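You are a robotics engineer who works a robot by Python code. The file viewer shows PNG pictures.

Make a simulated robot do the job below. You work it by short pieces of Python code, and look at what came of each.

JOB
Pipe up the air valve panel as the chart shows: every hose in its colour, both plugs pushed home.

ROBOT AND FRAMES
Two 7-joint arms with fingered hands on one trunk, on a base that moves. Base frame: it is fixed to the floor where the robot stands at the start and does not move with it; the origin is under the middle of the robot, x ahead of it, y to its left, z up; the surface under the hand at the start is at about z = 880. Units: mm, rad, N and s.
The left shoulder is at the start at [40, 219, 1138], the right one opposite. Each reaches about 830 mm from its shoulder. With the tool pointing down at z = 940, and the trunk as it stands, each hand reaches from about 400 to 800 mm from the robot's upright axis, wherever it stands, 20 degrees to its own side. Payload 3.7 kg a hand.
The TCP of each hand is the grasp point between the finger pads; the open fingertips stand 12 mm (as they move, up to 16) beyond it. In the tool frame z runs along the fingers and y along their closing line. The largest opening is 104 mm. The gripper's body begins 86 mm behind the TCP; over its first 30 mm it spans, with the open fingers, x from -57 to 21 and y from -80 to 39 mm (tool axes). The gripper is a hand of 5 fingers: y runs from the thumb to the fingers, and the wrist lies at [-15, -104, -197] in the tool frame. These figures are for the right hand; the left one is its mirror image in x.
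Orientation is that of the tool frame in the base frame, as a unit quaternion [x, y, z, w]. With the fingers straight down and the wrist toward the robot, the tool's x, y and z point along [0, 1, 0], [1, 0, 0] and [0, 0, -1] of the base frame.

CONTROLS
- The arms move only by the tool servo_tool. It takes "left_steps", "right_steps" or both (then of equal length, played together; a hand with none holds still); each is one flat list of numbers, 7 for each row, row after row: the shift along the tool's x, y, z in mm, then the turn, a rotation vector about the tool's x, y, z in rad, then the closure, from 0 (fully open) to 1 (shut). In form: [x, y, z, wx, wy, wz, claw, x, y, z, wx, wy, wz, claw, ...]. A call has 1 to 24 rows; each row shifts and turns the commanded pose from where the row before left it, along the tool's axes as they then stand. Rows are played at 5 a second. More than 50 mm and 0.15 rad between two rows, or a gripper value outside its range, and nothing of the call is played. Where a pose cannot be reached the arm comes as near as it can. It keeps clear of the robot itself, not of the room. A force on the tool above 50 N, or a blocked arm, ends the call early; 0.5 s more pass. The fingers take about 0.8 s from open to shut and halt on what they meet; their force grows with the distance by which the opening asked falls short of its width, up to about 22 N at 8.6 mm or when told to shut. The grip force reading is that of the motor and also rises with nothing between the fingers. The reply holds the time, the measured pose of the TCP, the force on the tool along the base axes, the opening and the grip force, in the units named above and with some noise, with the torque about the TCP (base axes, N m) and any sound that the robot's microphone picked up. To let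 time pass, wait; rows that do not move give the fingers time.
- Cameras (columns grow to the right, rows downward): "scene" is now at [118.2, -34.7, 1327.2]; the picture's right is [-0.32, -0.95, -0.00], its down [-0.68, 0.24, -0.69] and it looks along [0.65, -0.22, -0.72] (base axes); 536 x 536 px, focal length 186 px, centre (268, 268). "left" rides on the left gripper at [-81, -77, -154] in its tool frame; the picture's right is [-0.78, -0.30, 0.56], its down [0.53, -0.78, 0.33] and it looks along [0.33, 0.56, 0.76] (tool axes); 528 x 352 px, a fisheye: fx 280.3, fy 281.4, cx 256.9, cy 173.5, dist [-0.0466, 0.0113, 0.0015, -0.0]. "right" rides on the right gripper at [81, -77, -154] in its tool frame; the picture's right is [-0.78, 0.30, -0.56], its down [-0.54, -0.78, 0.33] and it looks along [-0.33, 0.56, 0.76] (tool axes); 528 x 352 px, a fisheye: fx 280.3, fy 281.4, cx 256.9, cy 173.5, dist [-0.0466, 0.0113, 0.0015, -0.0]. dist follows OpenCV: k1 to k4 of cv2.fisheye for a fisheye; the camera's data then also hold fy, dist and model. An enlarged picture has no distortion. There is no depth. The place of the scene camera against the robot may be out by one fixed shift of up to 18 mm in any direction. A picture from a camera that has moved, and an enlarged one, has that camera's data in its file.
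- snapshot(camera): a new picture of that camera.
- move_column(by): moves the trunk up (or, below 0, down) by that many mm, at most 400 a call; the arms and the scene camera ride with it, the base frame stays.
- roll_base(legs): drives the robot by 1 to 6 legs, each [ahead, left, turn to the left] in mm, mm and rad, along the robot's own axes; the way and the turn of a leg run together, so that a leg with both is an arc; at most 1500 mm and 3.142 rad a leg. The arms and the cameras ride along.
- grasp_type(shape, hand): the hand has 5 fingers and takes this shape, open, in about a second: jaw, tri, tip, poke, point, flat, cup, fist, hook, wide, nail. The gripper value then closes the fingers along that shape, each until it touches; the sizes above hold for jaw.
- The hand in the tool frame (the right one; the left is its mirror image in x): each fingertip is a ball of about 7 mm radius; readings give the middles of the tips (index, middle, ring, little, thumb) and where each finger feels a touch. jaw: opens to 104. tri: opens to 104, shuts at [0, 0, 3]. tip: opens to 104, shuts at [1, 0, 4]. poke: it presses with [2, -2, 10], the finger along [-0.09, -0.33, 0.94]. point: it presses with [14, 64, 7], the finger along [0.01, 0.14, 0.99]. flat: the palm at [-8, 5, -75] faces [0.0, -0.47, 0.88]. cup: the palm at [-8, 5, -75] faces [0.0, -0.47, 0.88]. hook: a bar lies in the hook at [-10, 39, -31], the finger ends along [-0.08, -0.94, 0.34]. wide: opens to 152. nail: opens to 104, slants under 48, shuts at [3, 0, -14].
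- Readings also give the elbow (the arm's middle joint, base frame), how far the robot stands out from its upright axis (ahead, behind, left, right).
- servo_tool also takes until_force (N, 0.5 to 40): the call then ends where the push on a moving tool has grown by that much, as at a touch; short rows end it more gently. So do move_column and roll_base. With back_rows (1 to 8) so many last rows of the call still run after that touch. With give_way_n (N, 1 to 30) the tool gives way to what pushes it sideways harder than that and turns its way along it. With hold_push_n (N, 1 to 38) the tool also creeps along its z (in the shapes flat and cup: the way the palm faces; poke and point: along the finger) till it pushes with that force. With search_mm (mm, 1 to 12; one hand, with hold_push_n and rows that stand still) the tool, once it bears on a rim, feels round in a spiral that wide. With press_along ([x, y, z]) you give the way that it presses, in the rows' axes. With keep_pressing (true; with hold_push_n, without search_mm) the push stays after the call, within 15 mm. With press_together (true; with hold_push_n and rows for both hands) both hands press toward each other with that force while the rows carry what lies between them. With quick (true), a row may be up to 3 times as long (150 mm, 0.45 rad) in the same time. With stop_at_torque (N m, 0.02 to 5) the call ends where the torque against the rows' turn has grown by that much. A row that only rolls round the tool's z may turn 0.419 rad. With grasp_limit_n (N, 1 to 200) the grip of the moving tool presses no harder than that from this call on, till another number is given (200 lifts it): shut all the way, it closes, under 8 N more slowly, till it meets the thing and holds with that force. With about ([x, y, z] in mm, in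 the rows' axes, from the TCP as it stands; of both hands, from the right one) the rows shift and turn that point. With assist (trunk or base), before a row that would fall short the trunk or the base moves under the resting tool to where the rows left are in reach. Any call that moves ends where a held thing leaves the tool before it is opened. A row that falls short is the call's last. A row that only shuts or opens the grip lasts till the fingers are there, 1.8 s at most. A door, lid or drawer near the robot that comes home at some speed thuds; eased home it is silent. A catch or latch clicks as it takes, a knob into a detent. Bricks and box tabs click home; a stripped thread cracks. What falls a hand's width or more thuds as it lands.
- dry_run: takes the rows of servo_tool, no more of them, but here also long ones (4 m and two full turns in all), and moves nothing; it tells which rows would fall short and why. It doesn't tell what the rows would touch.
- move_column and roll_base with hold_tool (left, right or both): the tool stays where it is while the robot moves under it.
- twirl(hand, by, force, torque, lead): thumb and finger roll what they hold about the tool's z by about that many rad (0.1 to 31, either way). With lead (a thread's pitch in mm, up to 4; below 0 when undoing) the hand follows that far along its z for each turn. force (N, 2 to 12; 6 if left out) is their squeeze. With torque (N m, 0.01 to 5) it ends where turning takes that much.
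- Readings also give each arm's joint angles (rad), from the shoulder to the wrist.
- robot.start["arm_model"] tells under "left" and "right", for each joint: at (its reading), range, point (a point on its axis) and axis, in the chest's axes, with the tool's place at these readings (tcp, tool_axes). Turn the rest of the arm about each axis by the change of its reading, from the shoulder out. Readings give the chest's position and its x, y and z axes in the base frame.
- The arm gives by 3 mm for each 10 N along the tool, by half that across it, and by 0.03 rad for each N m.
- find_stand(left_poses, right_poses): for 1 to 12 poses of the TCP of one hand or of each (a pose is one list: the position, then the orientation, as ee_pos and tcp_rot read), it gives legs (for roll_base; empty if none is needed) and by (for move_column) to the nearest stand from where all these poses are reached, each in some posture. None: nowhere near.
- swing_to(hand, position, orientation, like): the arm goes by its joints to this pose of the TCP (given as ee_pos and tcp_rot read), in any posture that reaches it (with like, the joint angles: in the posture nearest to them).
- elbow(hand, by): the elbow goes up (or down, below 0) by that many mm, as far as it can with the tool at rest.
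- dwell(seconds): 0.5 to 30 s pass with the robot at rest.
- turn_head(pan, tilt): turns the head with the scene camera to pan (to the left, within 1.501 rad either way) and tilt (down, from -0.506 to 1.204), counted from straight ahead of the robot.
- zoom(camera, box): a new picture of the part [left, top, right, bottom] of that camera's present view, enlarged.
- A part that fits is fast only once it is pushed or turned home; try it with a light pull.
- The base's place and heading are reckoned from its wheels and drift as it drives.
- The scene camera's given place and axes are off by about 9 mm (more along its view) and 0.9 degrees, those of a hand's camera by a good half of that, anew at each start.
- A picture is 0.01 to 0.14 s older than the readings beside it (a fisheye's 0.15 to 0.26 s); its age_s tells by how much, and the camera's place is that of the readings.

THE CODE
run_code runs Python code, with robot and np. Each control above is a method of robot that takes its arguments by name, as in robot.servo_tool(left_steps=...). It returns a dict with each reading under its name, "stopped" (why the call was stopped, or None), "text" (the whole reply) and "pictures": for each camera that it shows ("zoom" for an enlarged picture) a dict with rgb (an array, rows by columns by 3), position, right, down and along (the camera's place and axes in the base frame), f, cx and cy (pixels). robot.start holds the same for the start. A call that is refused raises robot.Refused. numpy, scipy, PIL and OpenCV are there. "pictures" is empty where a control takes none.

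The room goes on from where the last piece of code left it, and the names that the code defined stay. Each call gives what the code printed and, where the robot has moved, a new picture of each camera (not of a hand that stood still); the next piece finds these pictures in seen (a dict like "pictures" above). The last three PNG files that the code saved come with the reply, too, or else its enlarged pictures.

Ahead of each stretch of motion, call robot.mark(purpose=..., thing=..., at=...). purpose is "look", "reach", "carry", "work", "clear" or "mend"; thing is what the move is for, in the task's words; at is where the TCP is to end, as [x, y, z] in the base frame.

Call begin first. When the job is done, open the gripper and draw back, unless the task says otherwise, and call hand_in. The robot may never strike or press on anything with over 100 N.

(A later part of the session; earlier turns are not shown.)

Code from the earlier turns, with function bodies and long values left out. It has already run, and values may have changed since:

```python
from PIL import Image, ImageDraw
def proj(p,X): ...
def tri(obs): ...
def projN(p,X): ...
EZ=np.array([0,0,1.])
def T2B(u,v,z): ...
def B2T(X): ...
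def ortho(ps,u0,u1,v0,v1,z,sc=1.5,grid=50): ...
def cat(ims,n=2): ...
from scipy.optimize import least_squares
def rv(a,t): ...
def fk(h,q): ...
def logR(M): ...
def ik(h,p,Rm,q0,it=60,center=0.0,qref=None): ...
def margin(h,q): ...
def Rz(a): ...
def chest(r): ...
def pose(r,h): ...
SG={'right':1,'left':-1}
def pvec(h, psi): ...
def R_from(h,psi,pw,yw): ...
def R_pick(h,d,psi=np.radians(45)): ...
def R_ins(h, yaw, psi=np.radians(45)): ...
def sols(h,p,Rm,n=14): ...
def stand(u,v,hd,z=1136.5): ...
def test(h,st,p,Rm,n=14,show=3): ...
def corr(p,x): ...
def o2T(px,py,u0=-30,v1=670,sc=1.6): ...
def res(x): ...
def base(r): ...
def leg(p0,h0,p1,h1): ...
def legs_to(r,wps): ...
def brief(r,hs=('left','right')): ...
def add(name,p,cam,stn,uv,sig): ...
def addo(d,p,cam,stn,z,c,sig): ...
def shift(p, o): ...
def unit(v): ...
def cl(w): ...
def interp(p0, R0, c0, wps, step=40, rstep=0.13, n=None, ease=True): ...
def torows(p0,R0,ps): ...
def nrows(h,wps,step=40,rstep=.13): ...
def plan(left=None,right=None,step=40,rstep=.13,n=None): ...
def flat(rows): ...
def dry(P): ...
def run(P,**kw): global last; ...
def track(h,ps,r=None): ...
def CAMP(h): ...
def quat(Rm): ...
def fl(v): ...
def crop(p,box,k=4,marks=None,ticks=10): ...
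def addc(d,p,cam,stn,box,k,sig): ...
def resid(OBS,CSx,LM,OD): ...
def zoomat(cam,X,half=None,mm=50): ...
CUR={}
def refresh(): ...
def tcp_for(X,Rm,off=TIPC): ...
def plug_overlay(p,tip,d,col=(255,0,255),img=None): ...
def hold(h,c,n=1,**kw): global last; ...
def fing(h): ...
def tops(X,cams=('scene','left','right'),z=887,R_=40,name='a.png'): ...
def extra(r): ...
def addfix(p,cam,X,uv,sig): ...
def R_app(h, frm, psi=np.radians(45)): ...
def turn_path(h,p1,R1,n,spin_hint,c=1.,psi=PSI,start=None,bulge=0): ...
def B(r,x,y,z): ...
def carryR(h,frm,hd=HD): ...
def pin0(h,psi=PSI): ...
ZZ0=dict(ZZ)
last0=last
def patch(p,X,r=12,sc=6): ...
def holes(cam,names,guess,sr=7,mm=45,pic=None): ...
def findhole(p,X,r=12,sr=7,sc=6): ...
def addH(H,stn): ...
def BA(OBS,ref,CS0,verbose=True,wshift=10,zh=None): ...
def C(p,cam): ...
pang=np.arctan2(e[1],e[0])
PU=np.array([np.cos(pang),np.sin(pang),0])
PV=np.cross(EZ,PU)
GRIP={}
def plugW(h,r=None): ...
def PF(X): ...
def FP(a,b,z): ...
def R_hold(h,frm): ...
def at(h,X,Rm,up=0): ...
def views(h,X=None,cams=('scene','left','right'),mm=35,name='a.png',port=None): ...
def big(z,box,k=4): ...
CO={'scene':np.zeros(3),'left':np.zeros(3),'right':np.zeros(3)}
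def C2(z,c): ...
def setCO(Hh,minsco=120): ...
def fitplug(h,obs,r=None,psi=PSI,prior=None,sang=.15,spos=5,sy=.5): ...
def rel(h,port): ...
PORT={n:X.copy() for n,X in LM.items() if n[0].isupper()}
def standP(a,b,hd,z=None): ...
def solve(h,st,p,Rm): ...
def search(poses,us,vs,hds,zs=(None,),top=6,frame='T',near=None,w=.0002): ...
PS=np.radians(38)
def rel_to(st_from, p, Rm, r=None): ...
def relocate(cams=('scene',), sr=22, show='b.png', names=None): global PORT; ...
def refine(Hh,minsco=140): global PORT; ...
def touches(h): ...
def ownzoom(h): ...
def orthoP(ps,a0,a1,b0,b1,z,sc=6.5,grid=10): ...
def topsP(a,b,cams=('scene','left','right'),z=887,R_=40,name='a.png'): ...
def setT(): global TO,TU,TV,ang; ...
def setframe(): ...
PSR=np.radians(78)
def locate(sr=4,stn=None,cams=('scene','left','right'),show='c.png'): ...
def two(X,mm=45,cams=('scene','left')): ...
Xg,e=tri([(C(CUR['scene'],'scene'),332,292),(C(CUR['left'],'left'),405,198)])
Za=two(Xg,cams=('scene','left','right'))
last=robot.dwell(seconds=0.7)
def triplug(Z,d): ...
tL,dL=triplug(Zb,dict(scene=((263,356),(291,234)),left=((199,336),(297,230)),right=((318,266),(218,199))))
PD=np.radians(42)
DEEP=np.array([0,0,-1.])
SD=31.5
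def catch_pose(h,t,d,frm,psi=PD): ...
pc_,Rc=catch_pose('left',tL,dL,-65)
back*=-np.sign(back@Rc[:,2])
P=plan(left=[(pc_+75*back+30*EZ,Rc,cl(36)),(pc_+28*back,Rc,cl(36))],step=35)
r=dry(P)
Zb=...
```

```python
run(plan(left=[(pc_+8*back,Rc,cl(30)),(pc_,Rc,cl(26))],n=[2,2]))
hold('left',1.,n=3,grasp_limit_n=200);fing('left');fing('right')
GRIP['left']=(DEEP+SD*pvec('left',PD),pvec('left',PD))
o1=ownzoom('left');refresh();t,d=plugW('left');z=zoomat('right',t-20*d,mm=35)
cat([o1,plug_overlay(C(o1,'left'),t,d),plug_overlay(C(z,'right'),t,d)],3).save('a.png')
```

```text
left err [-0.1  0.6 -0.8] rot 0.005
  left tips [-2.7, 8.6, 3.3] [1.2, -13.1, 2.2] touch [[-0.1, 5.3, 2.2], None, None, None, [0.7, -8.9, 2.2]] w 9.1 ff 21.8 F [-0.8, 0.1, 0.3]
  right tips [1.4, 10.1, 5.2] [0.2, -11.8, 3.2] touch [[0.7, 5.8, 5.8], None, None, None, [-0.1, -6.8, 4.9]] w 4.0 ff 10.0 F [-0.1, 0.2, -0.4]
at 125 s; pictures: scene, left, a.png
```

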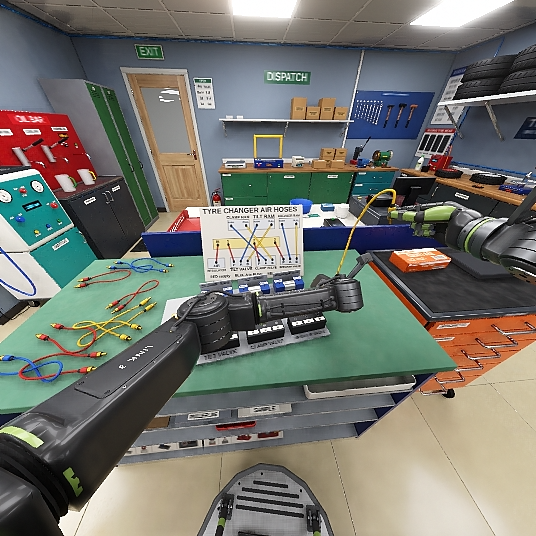

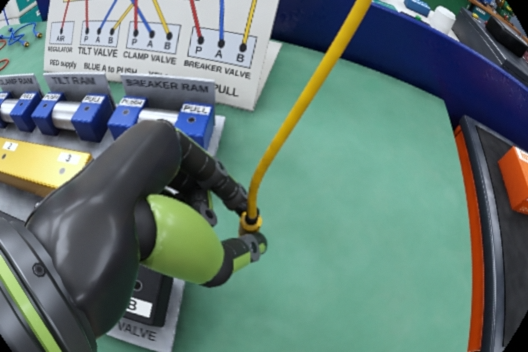

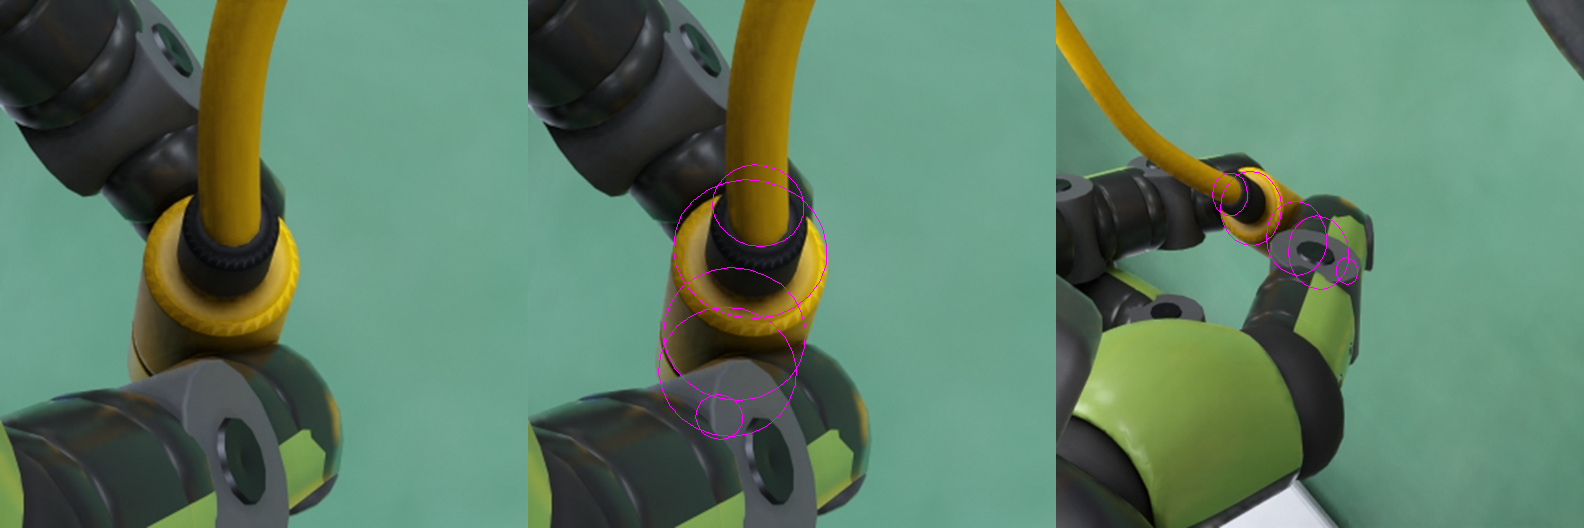

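```python
CAPS=[((0,-12,3),(0,-22,-22),8.5),((0,-22,-22),(2,-35,-50),10),((2,-35,-50),(3,-45,-95),18),((0,11,4),(0,18,-20),8),((0,18,-20),(0,25,-48),9),((0,25,-48),(5,22,-95),11),
((-10,28,-45),(-10,5,-40),9),((-27,28,-48),(-26,3,-46),9),((-45,25,-58),(-38,0,-55),9),((-10,28,-45),(-12,20,-95),10),((-27,28,-48),(-28,20,-95),10),((-45,25,-58),(-46,18,-95),10),
((-35,8,-105),(-30,-60,-140),24),((0,8,-105),(0,-60,-140),24),((-15,-70,-150),(-15,-104,-197),42)]
CAMC=[((88,-84,-166),(88,-84,-166),22),((88,-84,-166),(15,-95,-185),9)]
def caps(h,p,Rm,elbow=None,cam=True,opening=14):
    m=np.array([SG[h],1,1.]);o=[]
    for i,(a,b,r_) in enumerate(CAPS+(CAMC if cam else [])):
        a=np.array(a,float);b=np.array(b,float)
        if i<6:
            for v in(a,b): v[1]+=np.sign(v[1])*(opening-14)/2*np.clip(1+v[2]/100,0,1)
        o.append((p+Rm@(a*m),p+Rm@(b*m),r_))
    if elbow is not None: o.append((p+Rm@(np.array([-15,-104,-197])*m),np.array(elbow,float),47))
    return o
def segdist(a,b,c,d):
    u=b-a;v=d-c;w=a-c;A=u@u+1e-9;Bq=u@v;Cq=v@v+1e-9;D=u@w;E=v@w;den=A*Cq-Bq*Bq
    s_=np.clip((Bq*E-Cq*D)/den,0,1) if den>1e-6 else 0.;t=np.clip((Bq*s_+E)/Cq,0,1);s_=np.clip((Bq*t-D)/A,0,1)
    return np.linalg.norm(a+s_*u-c-t*v)
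def sight(o,X,cs): return min(segdist(np.array(o,float),np.array(X,float),a,b)-r_ for a,b,r_ in cs)
CAMAX={'right':np.array([[-.78,.30,-.56],[-.54,-.78,.33],[-.33,.56,.76]]),'left':np.array([[-.78,-.30,.56],[.53,-.78,.33],[.33,.56,.76]])}
def handcam(h,p,Rm):
    ax=CAMAX[h]@Rm.T;return dict(position=p+Rm@CAMP(h),right=ax[0],down=ax[1],along=ax[2],f=280.3,fy=281.4,cx=256.9,cy=173.5,model='fisheye',dist=[-.0466,.0113,.0015,0])
def elbow_for(h,p,Rm):
    c,Cm=chest(last);q,e,er=ik(h,Cm.T@(p-c),Cm.T@Rm,np.array(last[h+'_joint angles']),it=40,center=.05);return c+Cm@fk(h,q)[2][3],margin(h,q),e
def headpos(pan,tilt=.65): return B(last,34+105*np.cos(pan),4+105*np.sin(pan),last['chest position'][2]+208)
def viewcheck(X,poses,pans=(-.6,-.3,0,.3,.6,.9)):
    el={h:elbow_for(h,*poses[h][:2]) for h in poses}
    print('  margins',{h:('%.2f'%v[1],'%.0f'%v[2]) for h,v in el.items()})
    allc=sum([caps(h,*poses[h][:2],el[h][0]) for h in poses],[])
    print('  scene sight by pan',{pn:round(float(sight(headpos(pn),X,allc)),1) for pn in pans})
    for h in poses:
        hc=handcam(h,*poses[h][:2]);cs=sum([caps(k,*poses[k][:2],el[k][0],cam=k!=h) for k in poses],[]);d=unit(X-hc['position'])
        print('  cam',h,'px',proj(hc,X),'sight %.1f'%sight(hc['position'],X,cs),'az %.0f el %.0f dist %.0f'%(np.degrees(np.arctan2(d@PV,d@PU)),np.degrees(np.arcsin(-d[2])),np.linalg.norm(X-hc['position'])))
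    hs=list(poses)
    if len(hs)==2: print('  hand gap %.0f'%min(segdist(a,b,c,d)-r1-r2 for a,b,r1 in caps(hs[0],*poses[hs[0]][:2],el[hs[0]][0]) for c,d,r2 in caps(hs[1],*poses[hs[1]][:2],el[hs[1]][0])))
print(headpos(.1),CUR['scene']['position'])
for fl_,fr_,pos in((-60,60,FP(470,0,960)),(-75,60,FP(470,0,960)),(-75,75,FP(500,20,950)),(-85,45,FP(500,20,950))):
    print(fl_,fr_,PF(pos));viewcheck(PORT['PULL3']+3*EZ,{'left':at('left',PORT['PULL3'],R_hold('left',fl_),3),'right':at('right',pos,R_hold('right',fr_))})
```

```text
[1014.7 -764.2 1415.4] [1020.4 -775.5 1414.7]
-60 60 [470.   0. 960.]
  margins {'left': ('0.40', '0'), 'right': ('0.52', '0')}
  scene sight by pan {-0.6: -30.4, -0.3: -38.9, 0: -44.3, 0.3: -46.3, 0.6: -45.2, 0.9: -46.7}
  cam left px [251.8 241.7] sight -5.8 az 91 el 66 dist 218
  cam right px [249.4 168.3] sight 12.1 az 111 el 27 dist 364
  hand gap 84
-75 60 [470.   0. 960.]
  margins {'left': ('0.52', '0'), 'right': ('0.52', '0')}
  scene sight by pan {-0.6: 4.3, -0.3: 2.7, 0: -6.4, 0.3: -15.3, 0.6: -20.9, 0.9: -21.6}
  cam left px [251.8 241.7] sight -5.8 az 76 el 66 dist 218
  cam right px [249.4 168.3] sight 11.3 az 111 el 27 dist 364
  hand gap 106
-75 75 [500.  20. 950.]
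  margins {'left': ('0.52', '0'), 'right': ('0.68', '0')}
  scene sight by pan {-0.6: 4.3, -0.3: 2.7, 0: -6.4, 0.3: -15.3, 0.6: -20.9, 0.9: -21.6}
  cam left px [251.8 241.7] sight -5.8 az 76 el 66 dist 218
  cam right px [250.8 162.6] sight 11.6 az 125 el 27 dist 349
  hand gap 106
-85 45 [500.  20. 950.]
  margins {'left': ('0.58', '0'), 'right': ('0.24', '0')}
  scene sight by pan {-0.6: 8.0, -0.3: 6.2, 0: 4.6, 0.3: 4.1, 0.6: 4.8, 0.9: 5.2}
  cam left px [251.8 241.7] sight -5.8 az 66 el 66 dist 218
  cam right px [206.9 212.2] sight 11.7 az 110 el 26 dist 355
  hand gap 120
at 125 s; pictures: none, as the robot has not moved
```

```python
GRIP['left']=(GRIP['left'][0]+np.array([0,-2.,0]),GRIP['left'][1])
RL=R_hold('left',-80);RR=R_hold('right',70)
P=plan(left=[at('left',FP(490,90,965),R_hold('left',-72)),at('left',PORT['PULL3']+5*PU-8*PV,RL,25),at('left',PORT['PULL3'],RL,5)],
       right=[at('right',FP(560,0,1110),R_hold('right',45)),at('right',FP(525,10,985),R_hold('right',66)),at('right',FP(515,15,958),RR)],step=25)
r=dry(P)
if 'every row is in reach' in r['text']:
    robot.mark(purpose='carry',thing='yellow hose to BREAKER RAM PULL',at=fl(P['left'][-1][0]))
    run(P);fing('left');fing('right')
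    last=robot.turn_head(pan=-0.45,tilt=0.65)
    ZL=views('left',port='PULL3',mm=30);rel('left','PULL3')
```

```text
DRY 13 rows: every row is in reach
left fingertips at the last pose, as now bent (base frame): [[1287.0, -288.0, 967.0], [1242.0, -305.0, 1002.0], [1225.0, -311.0, 998.0], [1213.0, -312.0, 995.0], [1287.0, -309.0, 965.0]]
right fingertips at the last pose, as now bent (base frame): [[1359.0, -444.0, 988.0], [1414.0, -481.0, 992.0], [1423.0, -487.0, 977.0], [1429.0, -490.0, 966.0], [1353.0, -465.0, 987.0]]
  >> ['heard: thud', 'stopped in row 13 (right hand): the held thing left the tool; the commanded pose is now the measured one']
   left err [ 4.3 -9.6 21.1] rot 0.006
   right err [ 9.4 -7.5 28.4] rot 0.079
  left tips [-1.2, 8.5, 4.2] [-0.7, -13.1, 2.5] touch [[0.2, 4.8, 2.8], None, None, None, [-0.1, -8.1, 0.8]] w 9.1 ff 21.9 F [0.5, -0.7, -0.4]
  right tips [2.1, 4.5, 4.0] [0.3, -7.9, 3.1] touch None w 0.0 ff 2.9 F [-0.9, -0.2, -0.2]
views ['scene', 'left', 'right']
   left PULL3 pin [ 3.9 -7.7 24.1] tilt -0.1 0.1 F [-0.3 -0.2 -0.4]
at 130 s; pictures: scene, right, left, a.png
```

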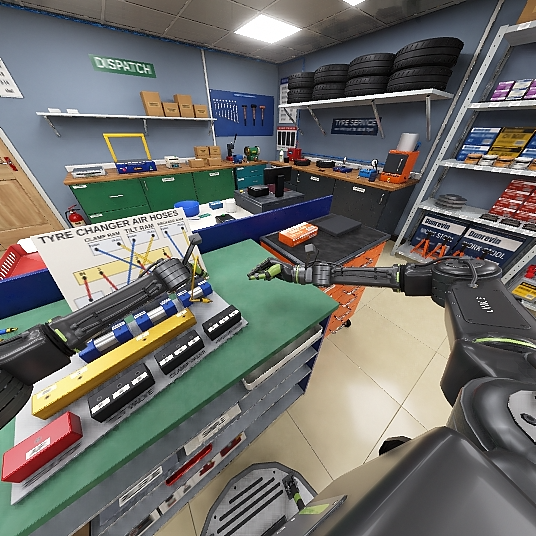

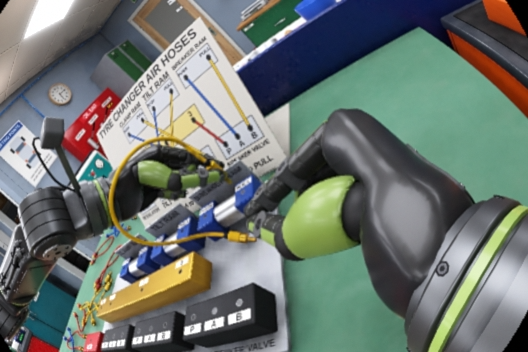

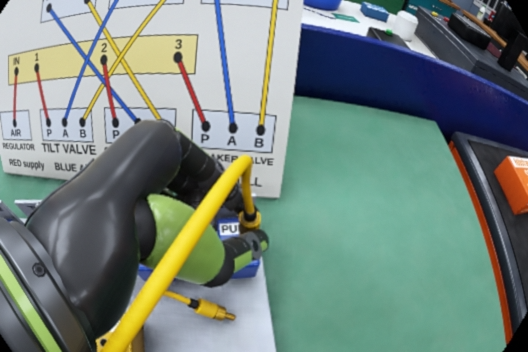

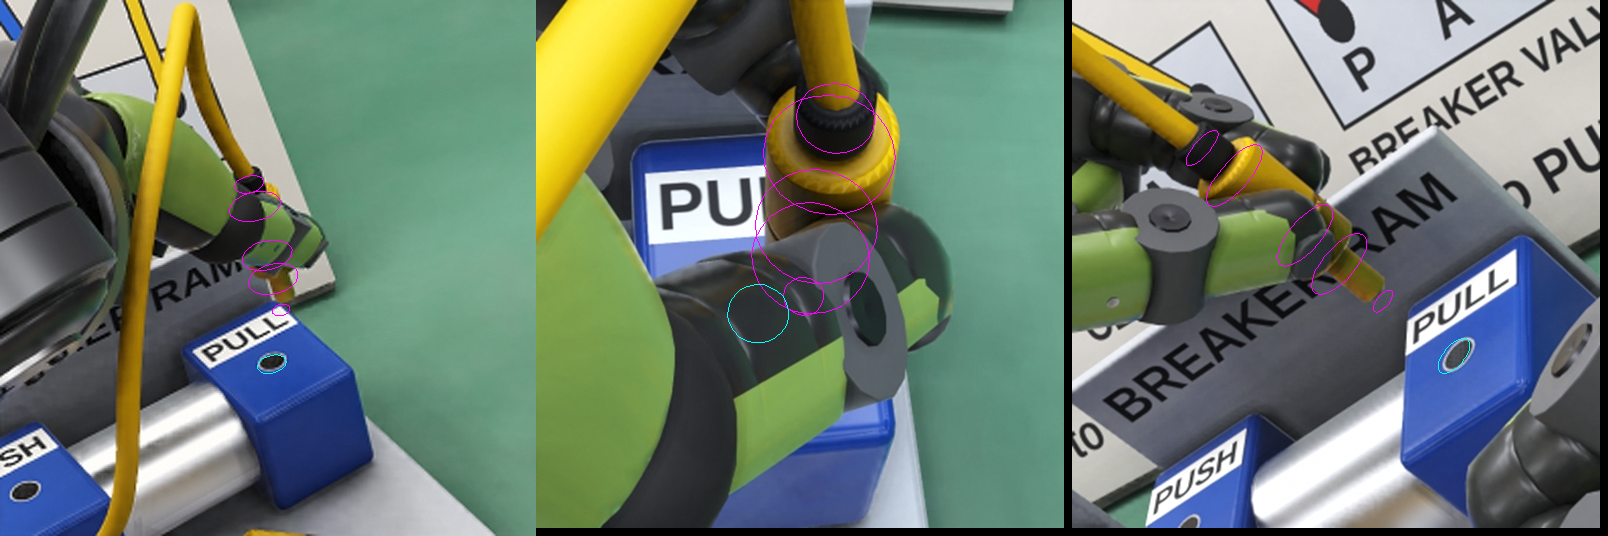

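```python
def bigs(Z,h,name='a.png',k=3,half=115):
    t,d=plugW(h);ims=[]
    for c,z in Z.items():
        u,v=proj(C(z,c),t-22*d);hh=half if c!='scene' else 90;kk=k if c!='scene' else 4
        l=int(np.clip(u-hh,0,z['rgb'].shape[1]-2*hh))//10*10;t_=int(np.clip(v-hh,0,z['rgb'].shape[0]-2*hh))//10*10
        ims.append(crop(z,(l,t_,l+2*hh,t_+2*hh),kk))
    cat(ims,3).save(name)
bigs(ZL,'left')
Hh=holes('scene',['PULL3','PUSH3','B3','A3'],PORT,sr=4)+holes('right',['PULL3','PUSH3','M3'],PORT,sr=4)
for h in Hh: print(h['cam'],h['n'],PF(h['X'])-PF(PORT[h['n']]),'%.0f'%h['sco'])
```

```text
scene PULL3 [0.7 1.2 0. ] 196
scene PUSH3 [0.8 0.3 0. ] 236
scene B3 [1.2 0.8 0. ] 272
scene A3 [0.8 0.5 0. ] 262
right PULL3 [ 1.2 -0.3  0. ] 232
right PUSH3 [ 1.5 -1.   0. ] 207
right M3 [ 1.7 -0.5  0. ] 258
at 130 s; pictures: none, as the robot has not moved
```

View /workdir/runs/start0/a.png

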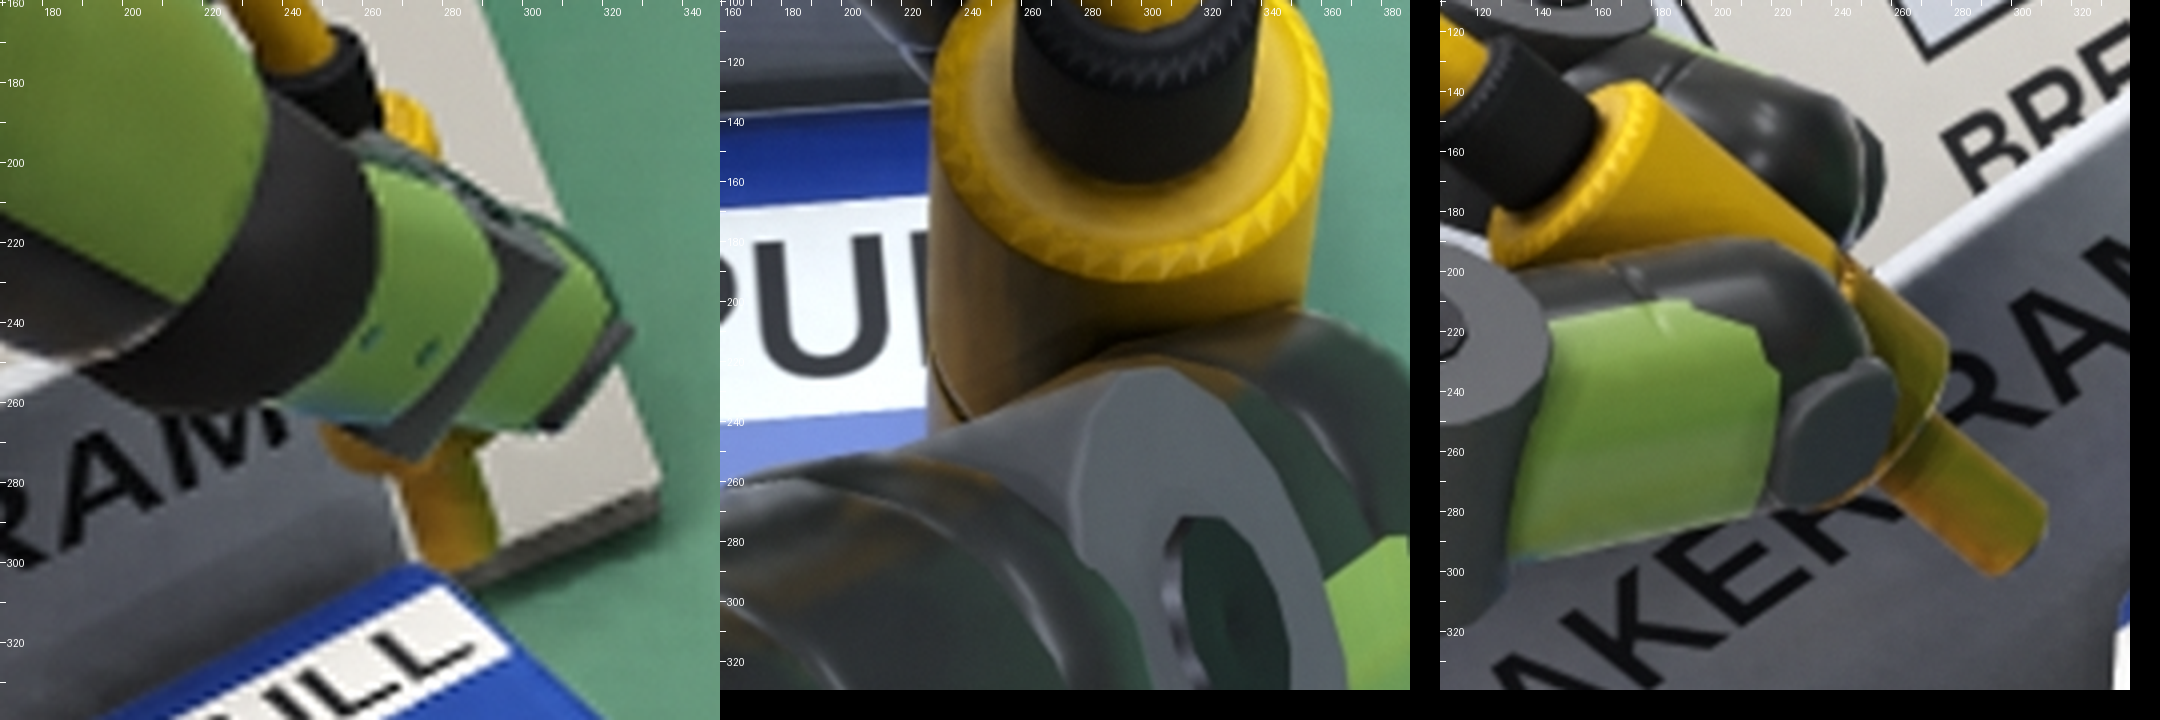

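```python
setCO(Hh);CO['left']=np.zeros(3)
def fitplug(h,obs,r=None,prior=None,sang=.15,spos=4,sy=1.):
    r=r or last;t0,pt=prior or GRIP[h]
    a=unit(np.cross(pt,[0,1,0]));b=np.cross(pt,a)
    tc=r.get(h+'_touch');ft=r[h+'_fingertips'];y0=(ft[0][1]+ft[4][1])/2
    if tc and tc[0] and tc[4]: y0=(y0+(tc[0][1]+tc[4][1])/2)/2
    def mk(x):
        d=unit(pt+x[3]*a+x[4]*b);return t0-30*pt+x[:3]+30*d,d
    def res(x):
        t,d=mk(x);o=[]
        for ob in obs:
            z,c,s_,uv=ob[:4];p,Rm=pose(ob[4] if len(ob)>4 else r,h);X=p+Rm@(t-s_*d);pc=C2(z,c)
            o+=list((proj(pc,X)-uv)*((X-pc['position'])@pc['along'])/pc['f']/(1.2 if c==h else (.3 if s_<5 else .6)))
        return np.r_[o,x[0]/spos,((t-30*d)[1]-y0)/sy,x[2]/spos,x[3:]/sang]
    so=least_squares(res,np.zeros(5));t,d=mk(so.x);GRIP[h]=(t,d)
    print(h,'tip',t,'centre',t-30*d,'y0 %.1f'%y0,'psi %.1f side %.1f'%(np.degrees(np.arctan2(-SG[h]*d[0],d[2])),np.degrees(np.arcsin(d[1]))),'res/sigma',so.fun[:-5])
    return t,d
fitplug('left',[(ZL['scene'],'scene',.7,(283,296)),(ZL['right'],'right',.7,(301,288)),(ZL['right'],'right',38,(153,167)),(ZL['left'],'left',38,(296,134)),(ZL['scene'],'scene',46.5,(245,176))])
rel('left','PULL3')
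RL=R_hold('left',-80)
run(plan(left=[at('left',PORT['PULL3'],RL,10),at('left',PORT['PULL3'],RL,3)],n=[2,2]));rel('left','PULL3')
ZL=views('left',port='PULL3',mm=25,name='b.png');bigs(ZL,'left')
```

```text
CO {'scene': array([0.8, 0.7]), 'left': array([0., 0.]), 'right': array([ 1.5, -0.5])}
left tip [18.2 -3.2 19.7] centre [-1.2 -2.3 -3.2] y0 -1.7 psi 40.2 side -1.7 res/sigma [-0.1  0.7  0.2 -0.5 -0.1 -0.3 -0.7  0.8 -0.1 -0.7]
   left PULL3 pin [ 4.4 -8.8 28.1] tilt 2.0 -1.3 F [-0.3 -0.2 -0.4]
   left err [-0.6 -0.2  1.9] rot 0.003
   left PULL3 pin [-0.6 -0.3  4.9] tilt -0.0 -0.1 F [-1.2 -0.7  0. ]
views ['scene', 'left', 'right']
at 131 s; pictures: scene, left, b.png
```

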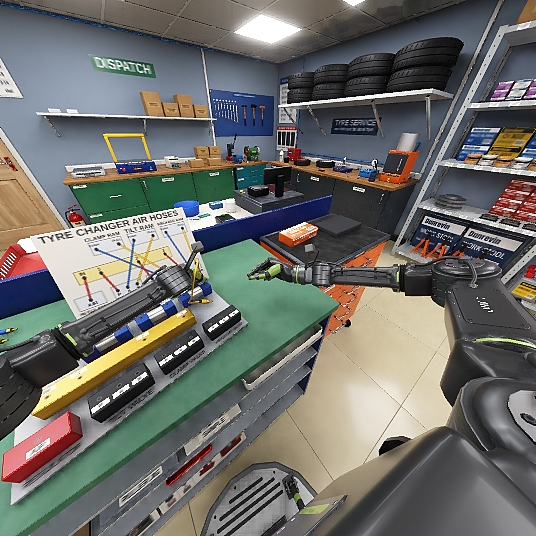

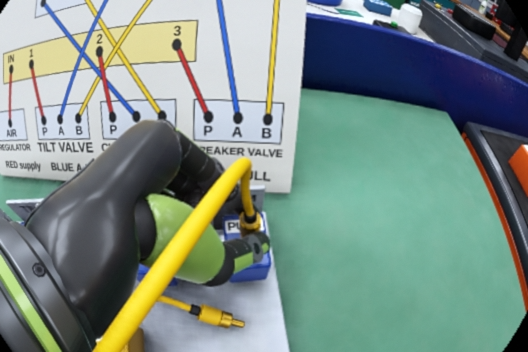

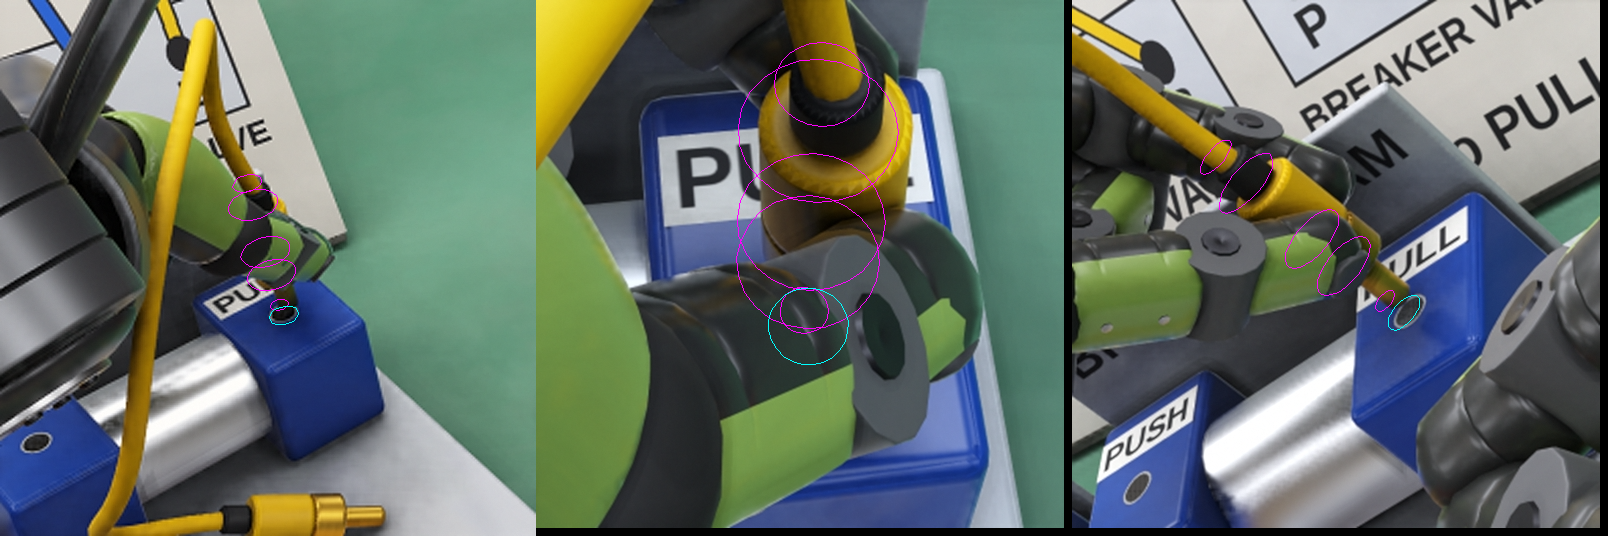

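```python
def camM(p):
    M=np.c_[p['right'],p['down'],p['along']];U_,_,Vt=np.linalg.svd(M);return U_@Vt
MOUNT={}
for h in('left','right'):
    p,Rm=pose(robot.start,h);pc=robot.start['pictures'][h];MOUNT[h]=(Rm.T@(pc['position']-p),Rm.T@camM(pc));print(h,MOUNT[h][0])
def tool_from(pc,h):
    Rm=camM(pc)@MOUNT[h][1].T;return np.array(pc['position'])-Rm@MOUNT[h][0],Rm
p,Rm=pose(last,'left');print('reading',PF(p))
for i in range(4):
    pc=robot.snapshot(camera='left')['pictures']['left'];p2,R2=tool_from(pc,'left');print(PF(p2),np.array2string(logR(R2@Rm.T),precision=4),pc['age_s'])
print(PF(tool_from(ZL['left'],'left')[0]))
Image.open('a.png').save('c.png')
```

```text
left [ -80.9  -78.5 -153.4]
right [  82.7  -78.9 -152.8]
reading [437.6 169.6 962.3]
[437.7 171.9 961.2] [0.0002 0.0017 0.0031] 0.168
[437.7 171.9 961.2] [0.0002 0.0017 0.0031] 0.168
[437.7 171.9 961.2] [0.0002 0.0017 0.0031] 0.168
[437.7 171.9 961.2] [0.0002 0.0017 0.0031] 0.168
[437.7 171.9 961.2]
at 131 s; pictures: none, as the robot has not moved
```

```python
def mount(r,h,pc=None):
    p,Rm=pose(r,h);pc=pc or r['pictures'].get(h)
    if pc is None: return None
    return Rm.T@(np.array(pc['position'])-p),np.array2string(logR(MOUNT[h][1].T@Rm.T@camM(pc)),precision=4)
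print(list(last['pictures']),list(last0['pictures']))
for nm_,r_,pc in(('last own',last,None),('last snap',last,CUR),('last0',last0,None)):
    for h in('left','right'): print(nm_,h,mount(r_,h,pc[h] if pc else None))
print(mount(last0,'left',ZZ0['left','left']),mount(last0,'right',ZZ0['right','right']))
r=robot.dwell(seconds=0.5);print(PF(pose(r,'left')[0]));refresh()
for h in('left','right'): print(h,mount(r,h,CUR[h]),PF(tool_from(CUR[h],h)[0]))
last=r
```

```text
[] []
last own left None
last own right None
last snap left (array([ -80.9,  -76.4, -151.9]), '[ 0.0001 -0.0033 -0.0013]')
last snap right (array([  80.9,  -77.7, -153.7]), '[ 0.0005 -0.0007 -0.0004]')
last0 left None
last0 right None
(array([ -79.3,  -76.7, -153.3]), '[-0.0018  0.0025  0.0021]') (array([  82.7,  -77.9, -154.3]), '[ 0.0019  0.0004 -0.0061]')
[437.6 169.6 962.3]
left (array([ -81. ,  -76.4, -152. ]), '[-0.0001 -0.0033 -0.0014]') [437.7 171.9 961.3]
right (array([  81. ,  -77.8, -153.7]), '[ 0.0005 -0.0007 -0.0004]') [ 533.2    9.6 1013.4]
at 132 s; pictures: scene
```

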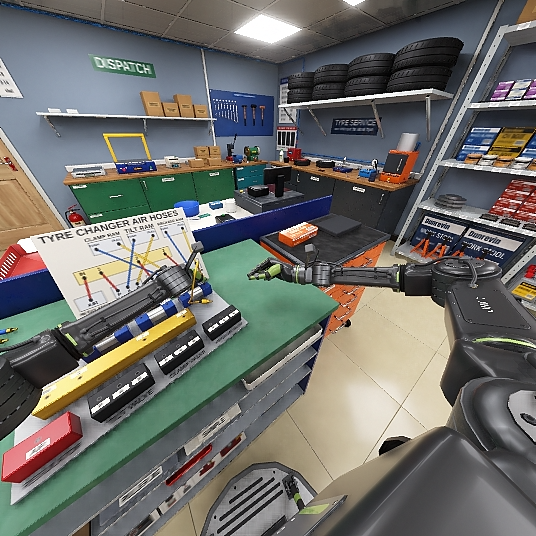

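```python
import os,glob
fs=sorted(glob.glob('*zoom*.png'),key=os.path.getmtime)[-22:];print(fs)
print(Image.open(fs[-1]).info)
def pinviews(h,port,cams,up=3,mm=14,name='a.png'):
    refresh();Z={};ims=[]
    for c in cams:
        z=zoomat(c,PORT[port]+(up+4)*EZ,mm=mm);Z[c]=z;u,v=proj(C(z,c),PORT[port]+(up+3)*EZ)
        sc=z['f']/((PORT[port]-z['position'])@z['along']);hh=int(13*sc)//10*10+10
        l=int(np.clip(u-hh,0,z['rgb'].shape[1]-2*hh))//10*10;t_=int(np.clip(v-hh,0,z['rgb'].shape[0]-2*hh))//10*10
        zz=dict(z);zz['rgb']=(255*(z['rgb']/255.)**.65).astype(np.uint8)
        ims.append(crop(zz,(l,t_,l+2*hh,t_+2*hh),max(2,640//(2*hh))))
    cat(ims,len(ims)).save(name);return Z
ZL=pinviews('left','PULL3',('scene','right'))
```

```text
[]
Traceback (most recent call last):
  File "code79", line 4, in <module>
    print(Image.open(fs[-1]).info)
                     ~~^^^^
IndexError: list index out of range
at 132 s; pictures: none, as the robot has not moved
```

```python
def pinviews(h,port,cams,up=3,mm=14,name='a.png'):
    refresh();Z={};ims=[]
    for c in cams:
        z=zoomat(c,PORT[port]+(up+4)*EZ,mm=mm);Z[c]=z;u,v=proj(C(z,c),PORT[port]+(up+3)*EZ)
        sc=z['f']/((PORT[port]-z['position'])@z['along']);hh=int(13*sc)//10*10+10
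        l=int(np.clip(u-hh,0,z['rgb'].shape[1]-2*hh))//10*10;t_=int(np.clip(v-hh,0,z['rgb'].shape[0]-2*hh))//10*10
        zz=dict(z);zz['rgb']=(255*(z['rgb']/255.)**.65).astype(np.uint8)
        ims.append(crop(zz,(l,t_,l+2*hh,t_+2*hh),max(2,640//(2*hh))))
    cat(ims,len(ims)).save(name);return Z
ZL=pinviews('left','PULL3',('scene','right'))
```

```text
at 132 s; pictures: a.png
```

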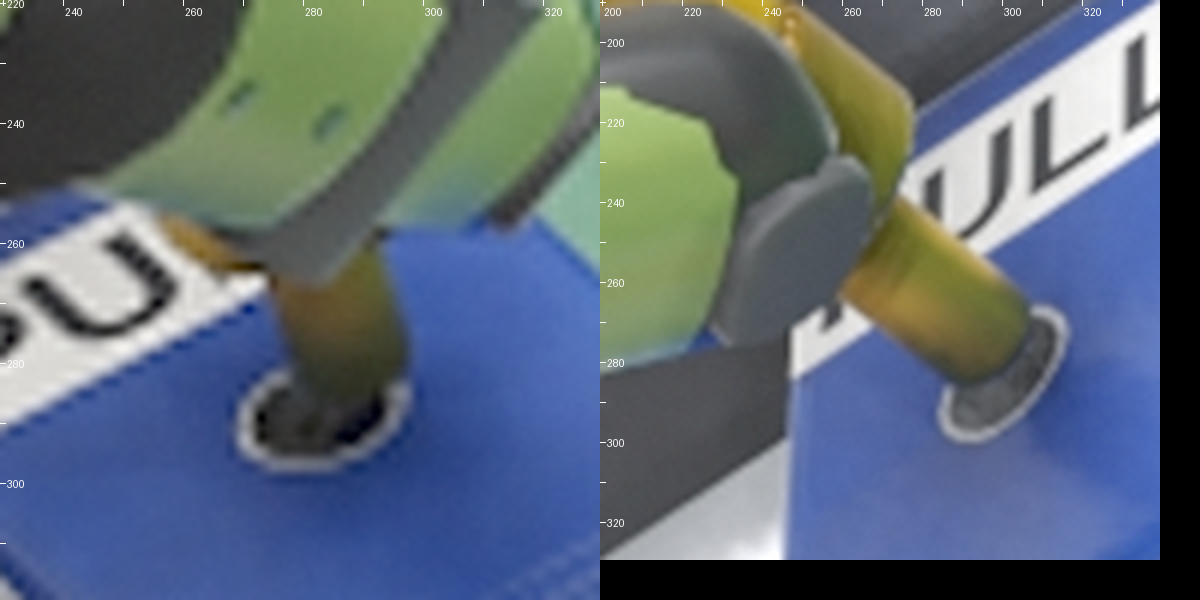

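```python
def pinoff(Z,port,d):
    A=[];b=[]
    for c,(pin,hole) in d.items():
        pc=C(Z[c],c);X=PORT[port];u0=proj(pc,X)
        J=np.c_[proj(pc,X+PU)-u0,proj(pc,X+PV)-u0,proj(pc,X+EZ)-u0];s_=np.linalg.norm(J,2)
        A.append(J/s_);b.append((np.array(pin,float)-hole)/s_)
    A=np.vstack(A);b=np.concatenate(b);x=np.linalg.lstsq(A,b,rcond=None)[0];x[2]-=.7
    print('pin offset',x,'res',A@(x+[0,0,.7])-b,'sigma gain',np.sqrt(np.diag(np.linalg.inv(A.T@A))));return x
e=pinoff(ZL,'PULL3',dict(scene=((288,282),(283.5,289)),right=((294.5,274),(301,283))))
rel('left','PULL3')
```

```text
pin offset [ 1.3 -1.4  2.6] res [-0.1 -0.2  0.1  0.2] sigma gain [0.8 1.6 1.3]
   left PULL3 pin [-0.6 -0.3  4.9] tilt -0.0 -0.1 F [ 0.8 -0.5 -0.6]
at 132 s; pictures: none, as the robot has not moved
```

```python
def adopt(h,port,e):
    # make the grip model agree with the measured offset
    p,Rm=pose(last,h);t,d=GRIP[h];GRIP[h]=(Rm.T@(PORT[port]+e[0]*PU+e[1]*PV+e[2]*EZ-p),d)
adopt('left','PULL3',e)
p,Rm=pose(last,'left');sh=-e[0]*PU-.85*e[1]*PV
robot.mark(purpose='work',thing='yellow plug into BREAKER RAM PULL',at=fl(p+sh-15*EZ))
run(plan(left=[(p+sh-1*EZ,Rm,1.),(p+sh-17*EZ,Rm,1.)],step=2,n=[2,8]),until_force=5);rel('left','PULL3');fing('left')
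ZL=pinviews('left','PULL3',('scene','right'))
```

```text
>> ["stopped in row 10 (left hand): the force on the tool changed by as much as was asked; the commanded pose now lies on the row's line, as far along as the tool got"]
   left err [ 0.4 -0.9  5.9] rot 0.000
   left PULL3 pin [ 0.4 -1.  -8.5] tilt -0.0 -0.1 F [-0.1  0.2  0.2]
  left tips [-1.2, 8.5, 4.2] [-1.5, -11.8, 1.5] touch [[0.2, 5.6, 3.5], None, None, None, [0.0, -8.3, 1.2]] w 8.7 ff 21.9 F [-0.1, 0.2, 0.2]
at 134 s; pictures: scene, left, a.png
```

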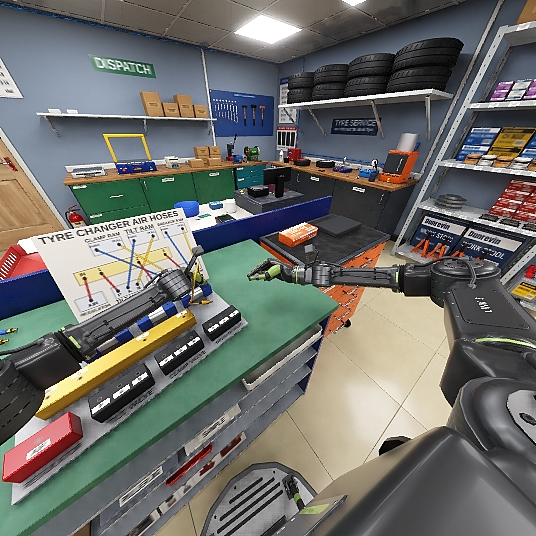

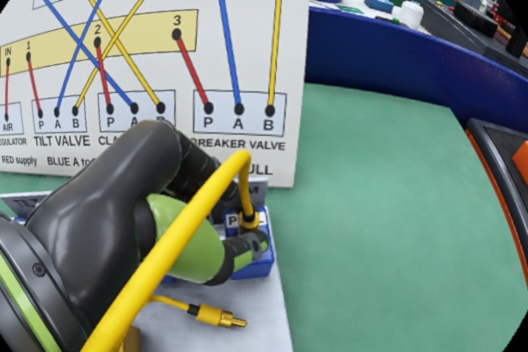

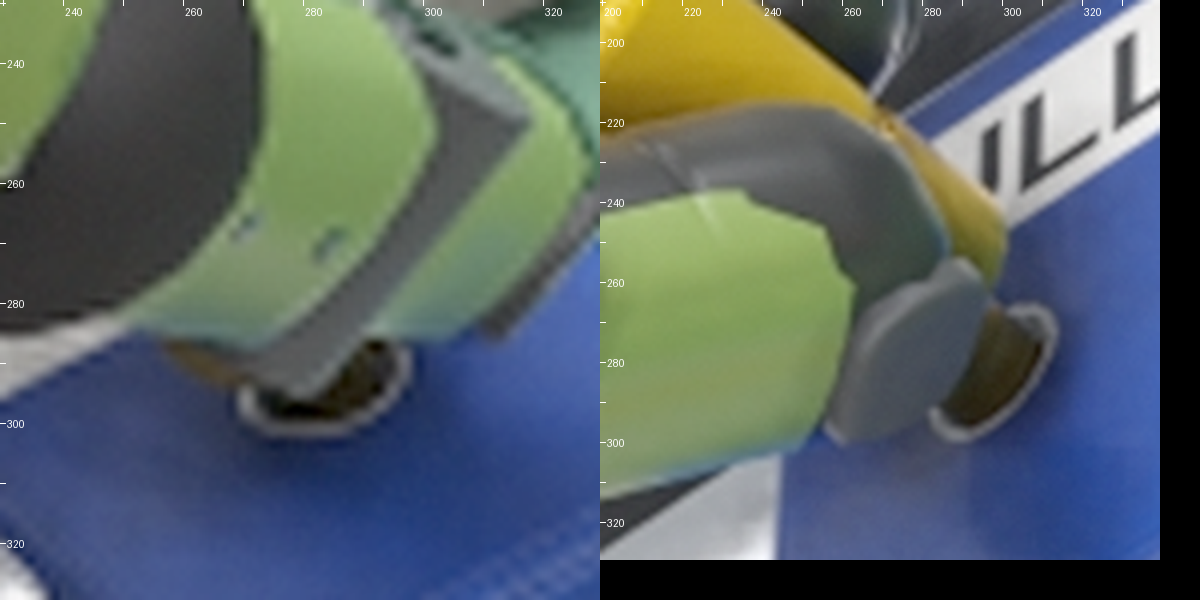

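```python
def downT(h): return fl(pose(last,h)[1].T@(-EZ))
p,Rm=pose(last,'left')
run(plan(left=[(p-11*EZ,Rm,1.)],step=1.4),until_force=15);rel('left','PULL3');fing('left')
ZL=pinviews('left','PULL3',('scene','right'),mm=25)
o1=ownzoom('left');cat([o1,ZL['right']]).save('b.png')
```

```text
left err [0.2 2.1 7.1] rot 0.011
   left PULL3 pin [  0.7   1.3 -12.5] tilt 0.3 0.5 F [ 1.  -0.4 10.2]
  left tips [-0.2, 9.3, 2.8] [-1.8, -11.8, 1.9] touch [[-0.9, 4.7, 2.5], None, None, None, [-1.2, -7.9, 1.8]] w 9.6 ff 21.4 F [1.0, -0.5, 10.2]
at 136 s; pictures: scene, left, a.png, b.png
```

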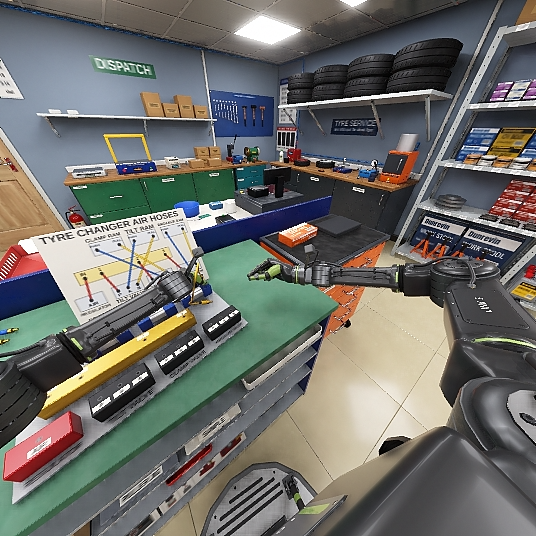

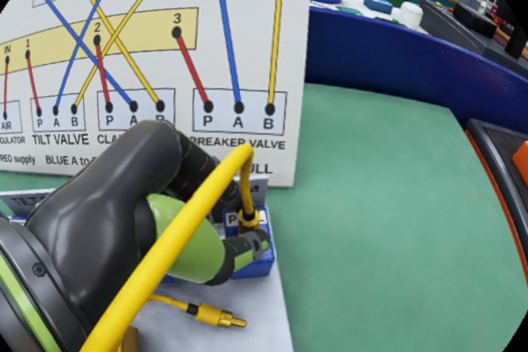

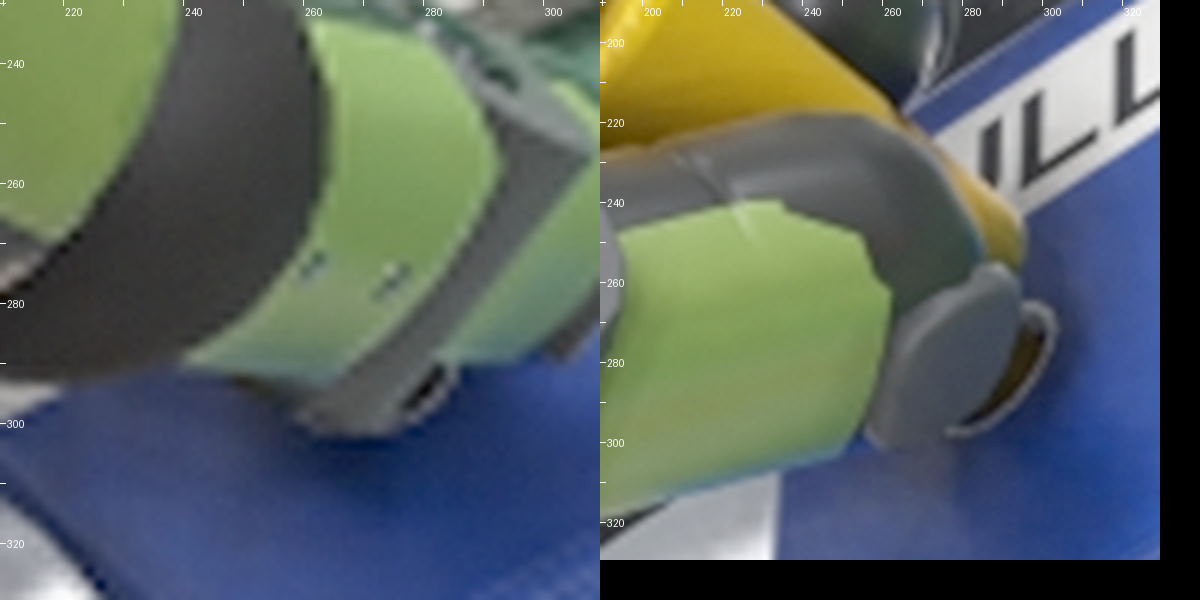

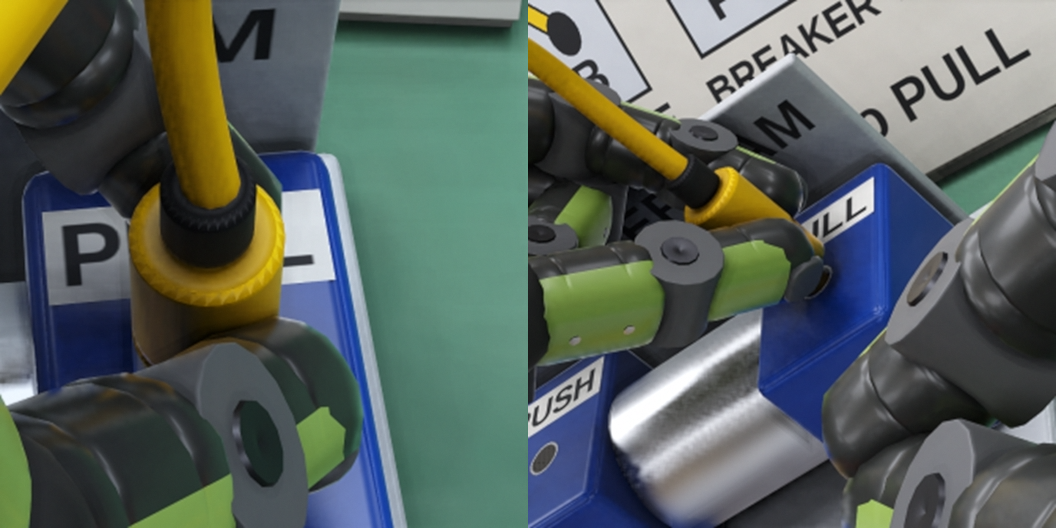

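```python
hold('left',1.,n=8,hold_push_n=20,press_along=downT('left'));rel('left','PULL3');fing('left');print(last['text'][-400:])
ZL=pinviews('left','PULL3',('scene','right'),mm=25)
o1=ownzoom('left');cat([o1,ZL['right']]).save('b.png')
```

```text
>> ['heard: snap']
   left PULL3 pin [  1.4   0.4 -17.5] tilt 0.6 0.6 F [ 0.2 -2.1 20. ]
  left tips [-2.0, 9.3, 2.7] [-2.9, -11.3, 1.6] touch [[-1.5, 5.0, 2.6], None, None, None, [-1.4, -8.5, 0.8]] w 10.1 ff 21.8 F [0.1, -2.1, 20.0]
_elbow: [1508.8, -915.3, 1160.1]
left joints allow a turn about the tool's z of: [1.745, -1.047]
trunk travel left (down, up): [-443.0, 29.0]
robot x, y, heading: [977.1, -898.4, 1.193]
stands out: [706.0, 312.0, 312.0, 565.0]
chest position: [980.0, -904.1, 1207.7]
chest axes: [[0.3693, 0.9293, 0.0002], [-0.9293, 0.3693, 0.0015], [0.0013, -0.0008, 1.0]]
head pan, tilt: [-0.449, 0.649]
heard: snap
at 138 s; pictures: scene, left, a.png, b.png
```

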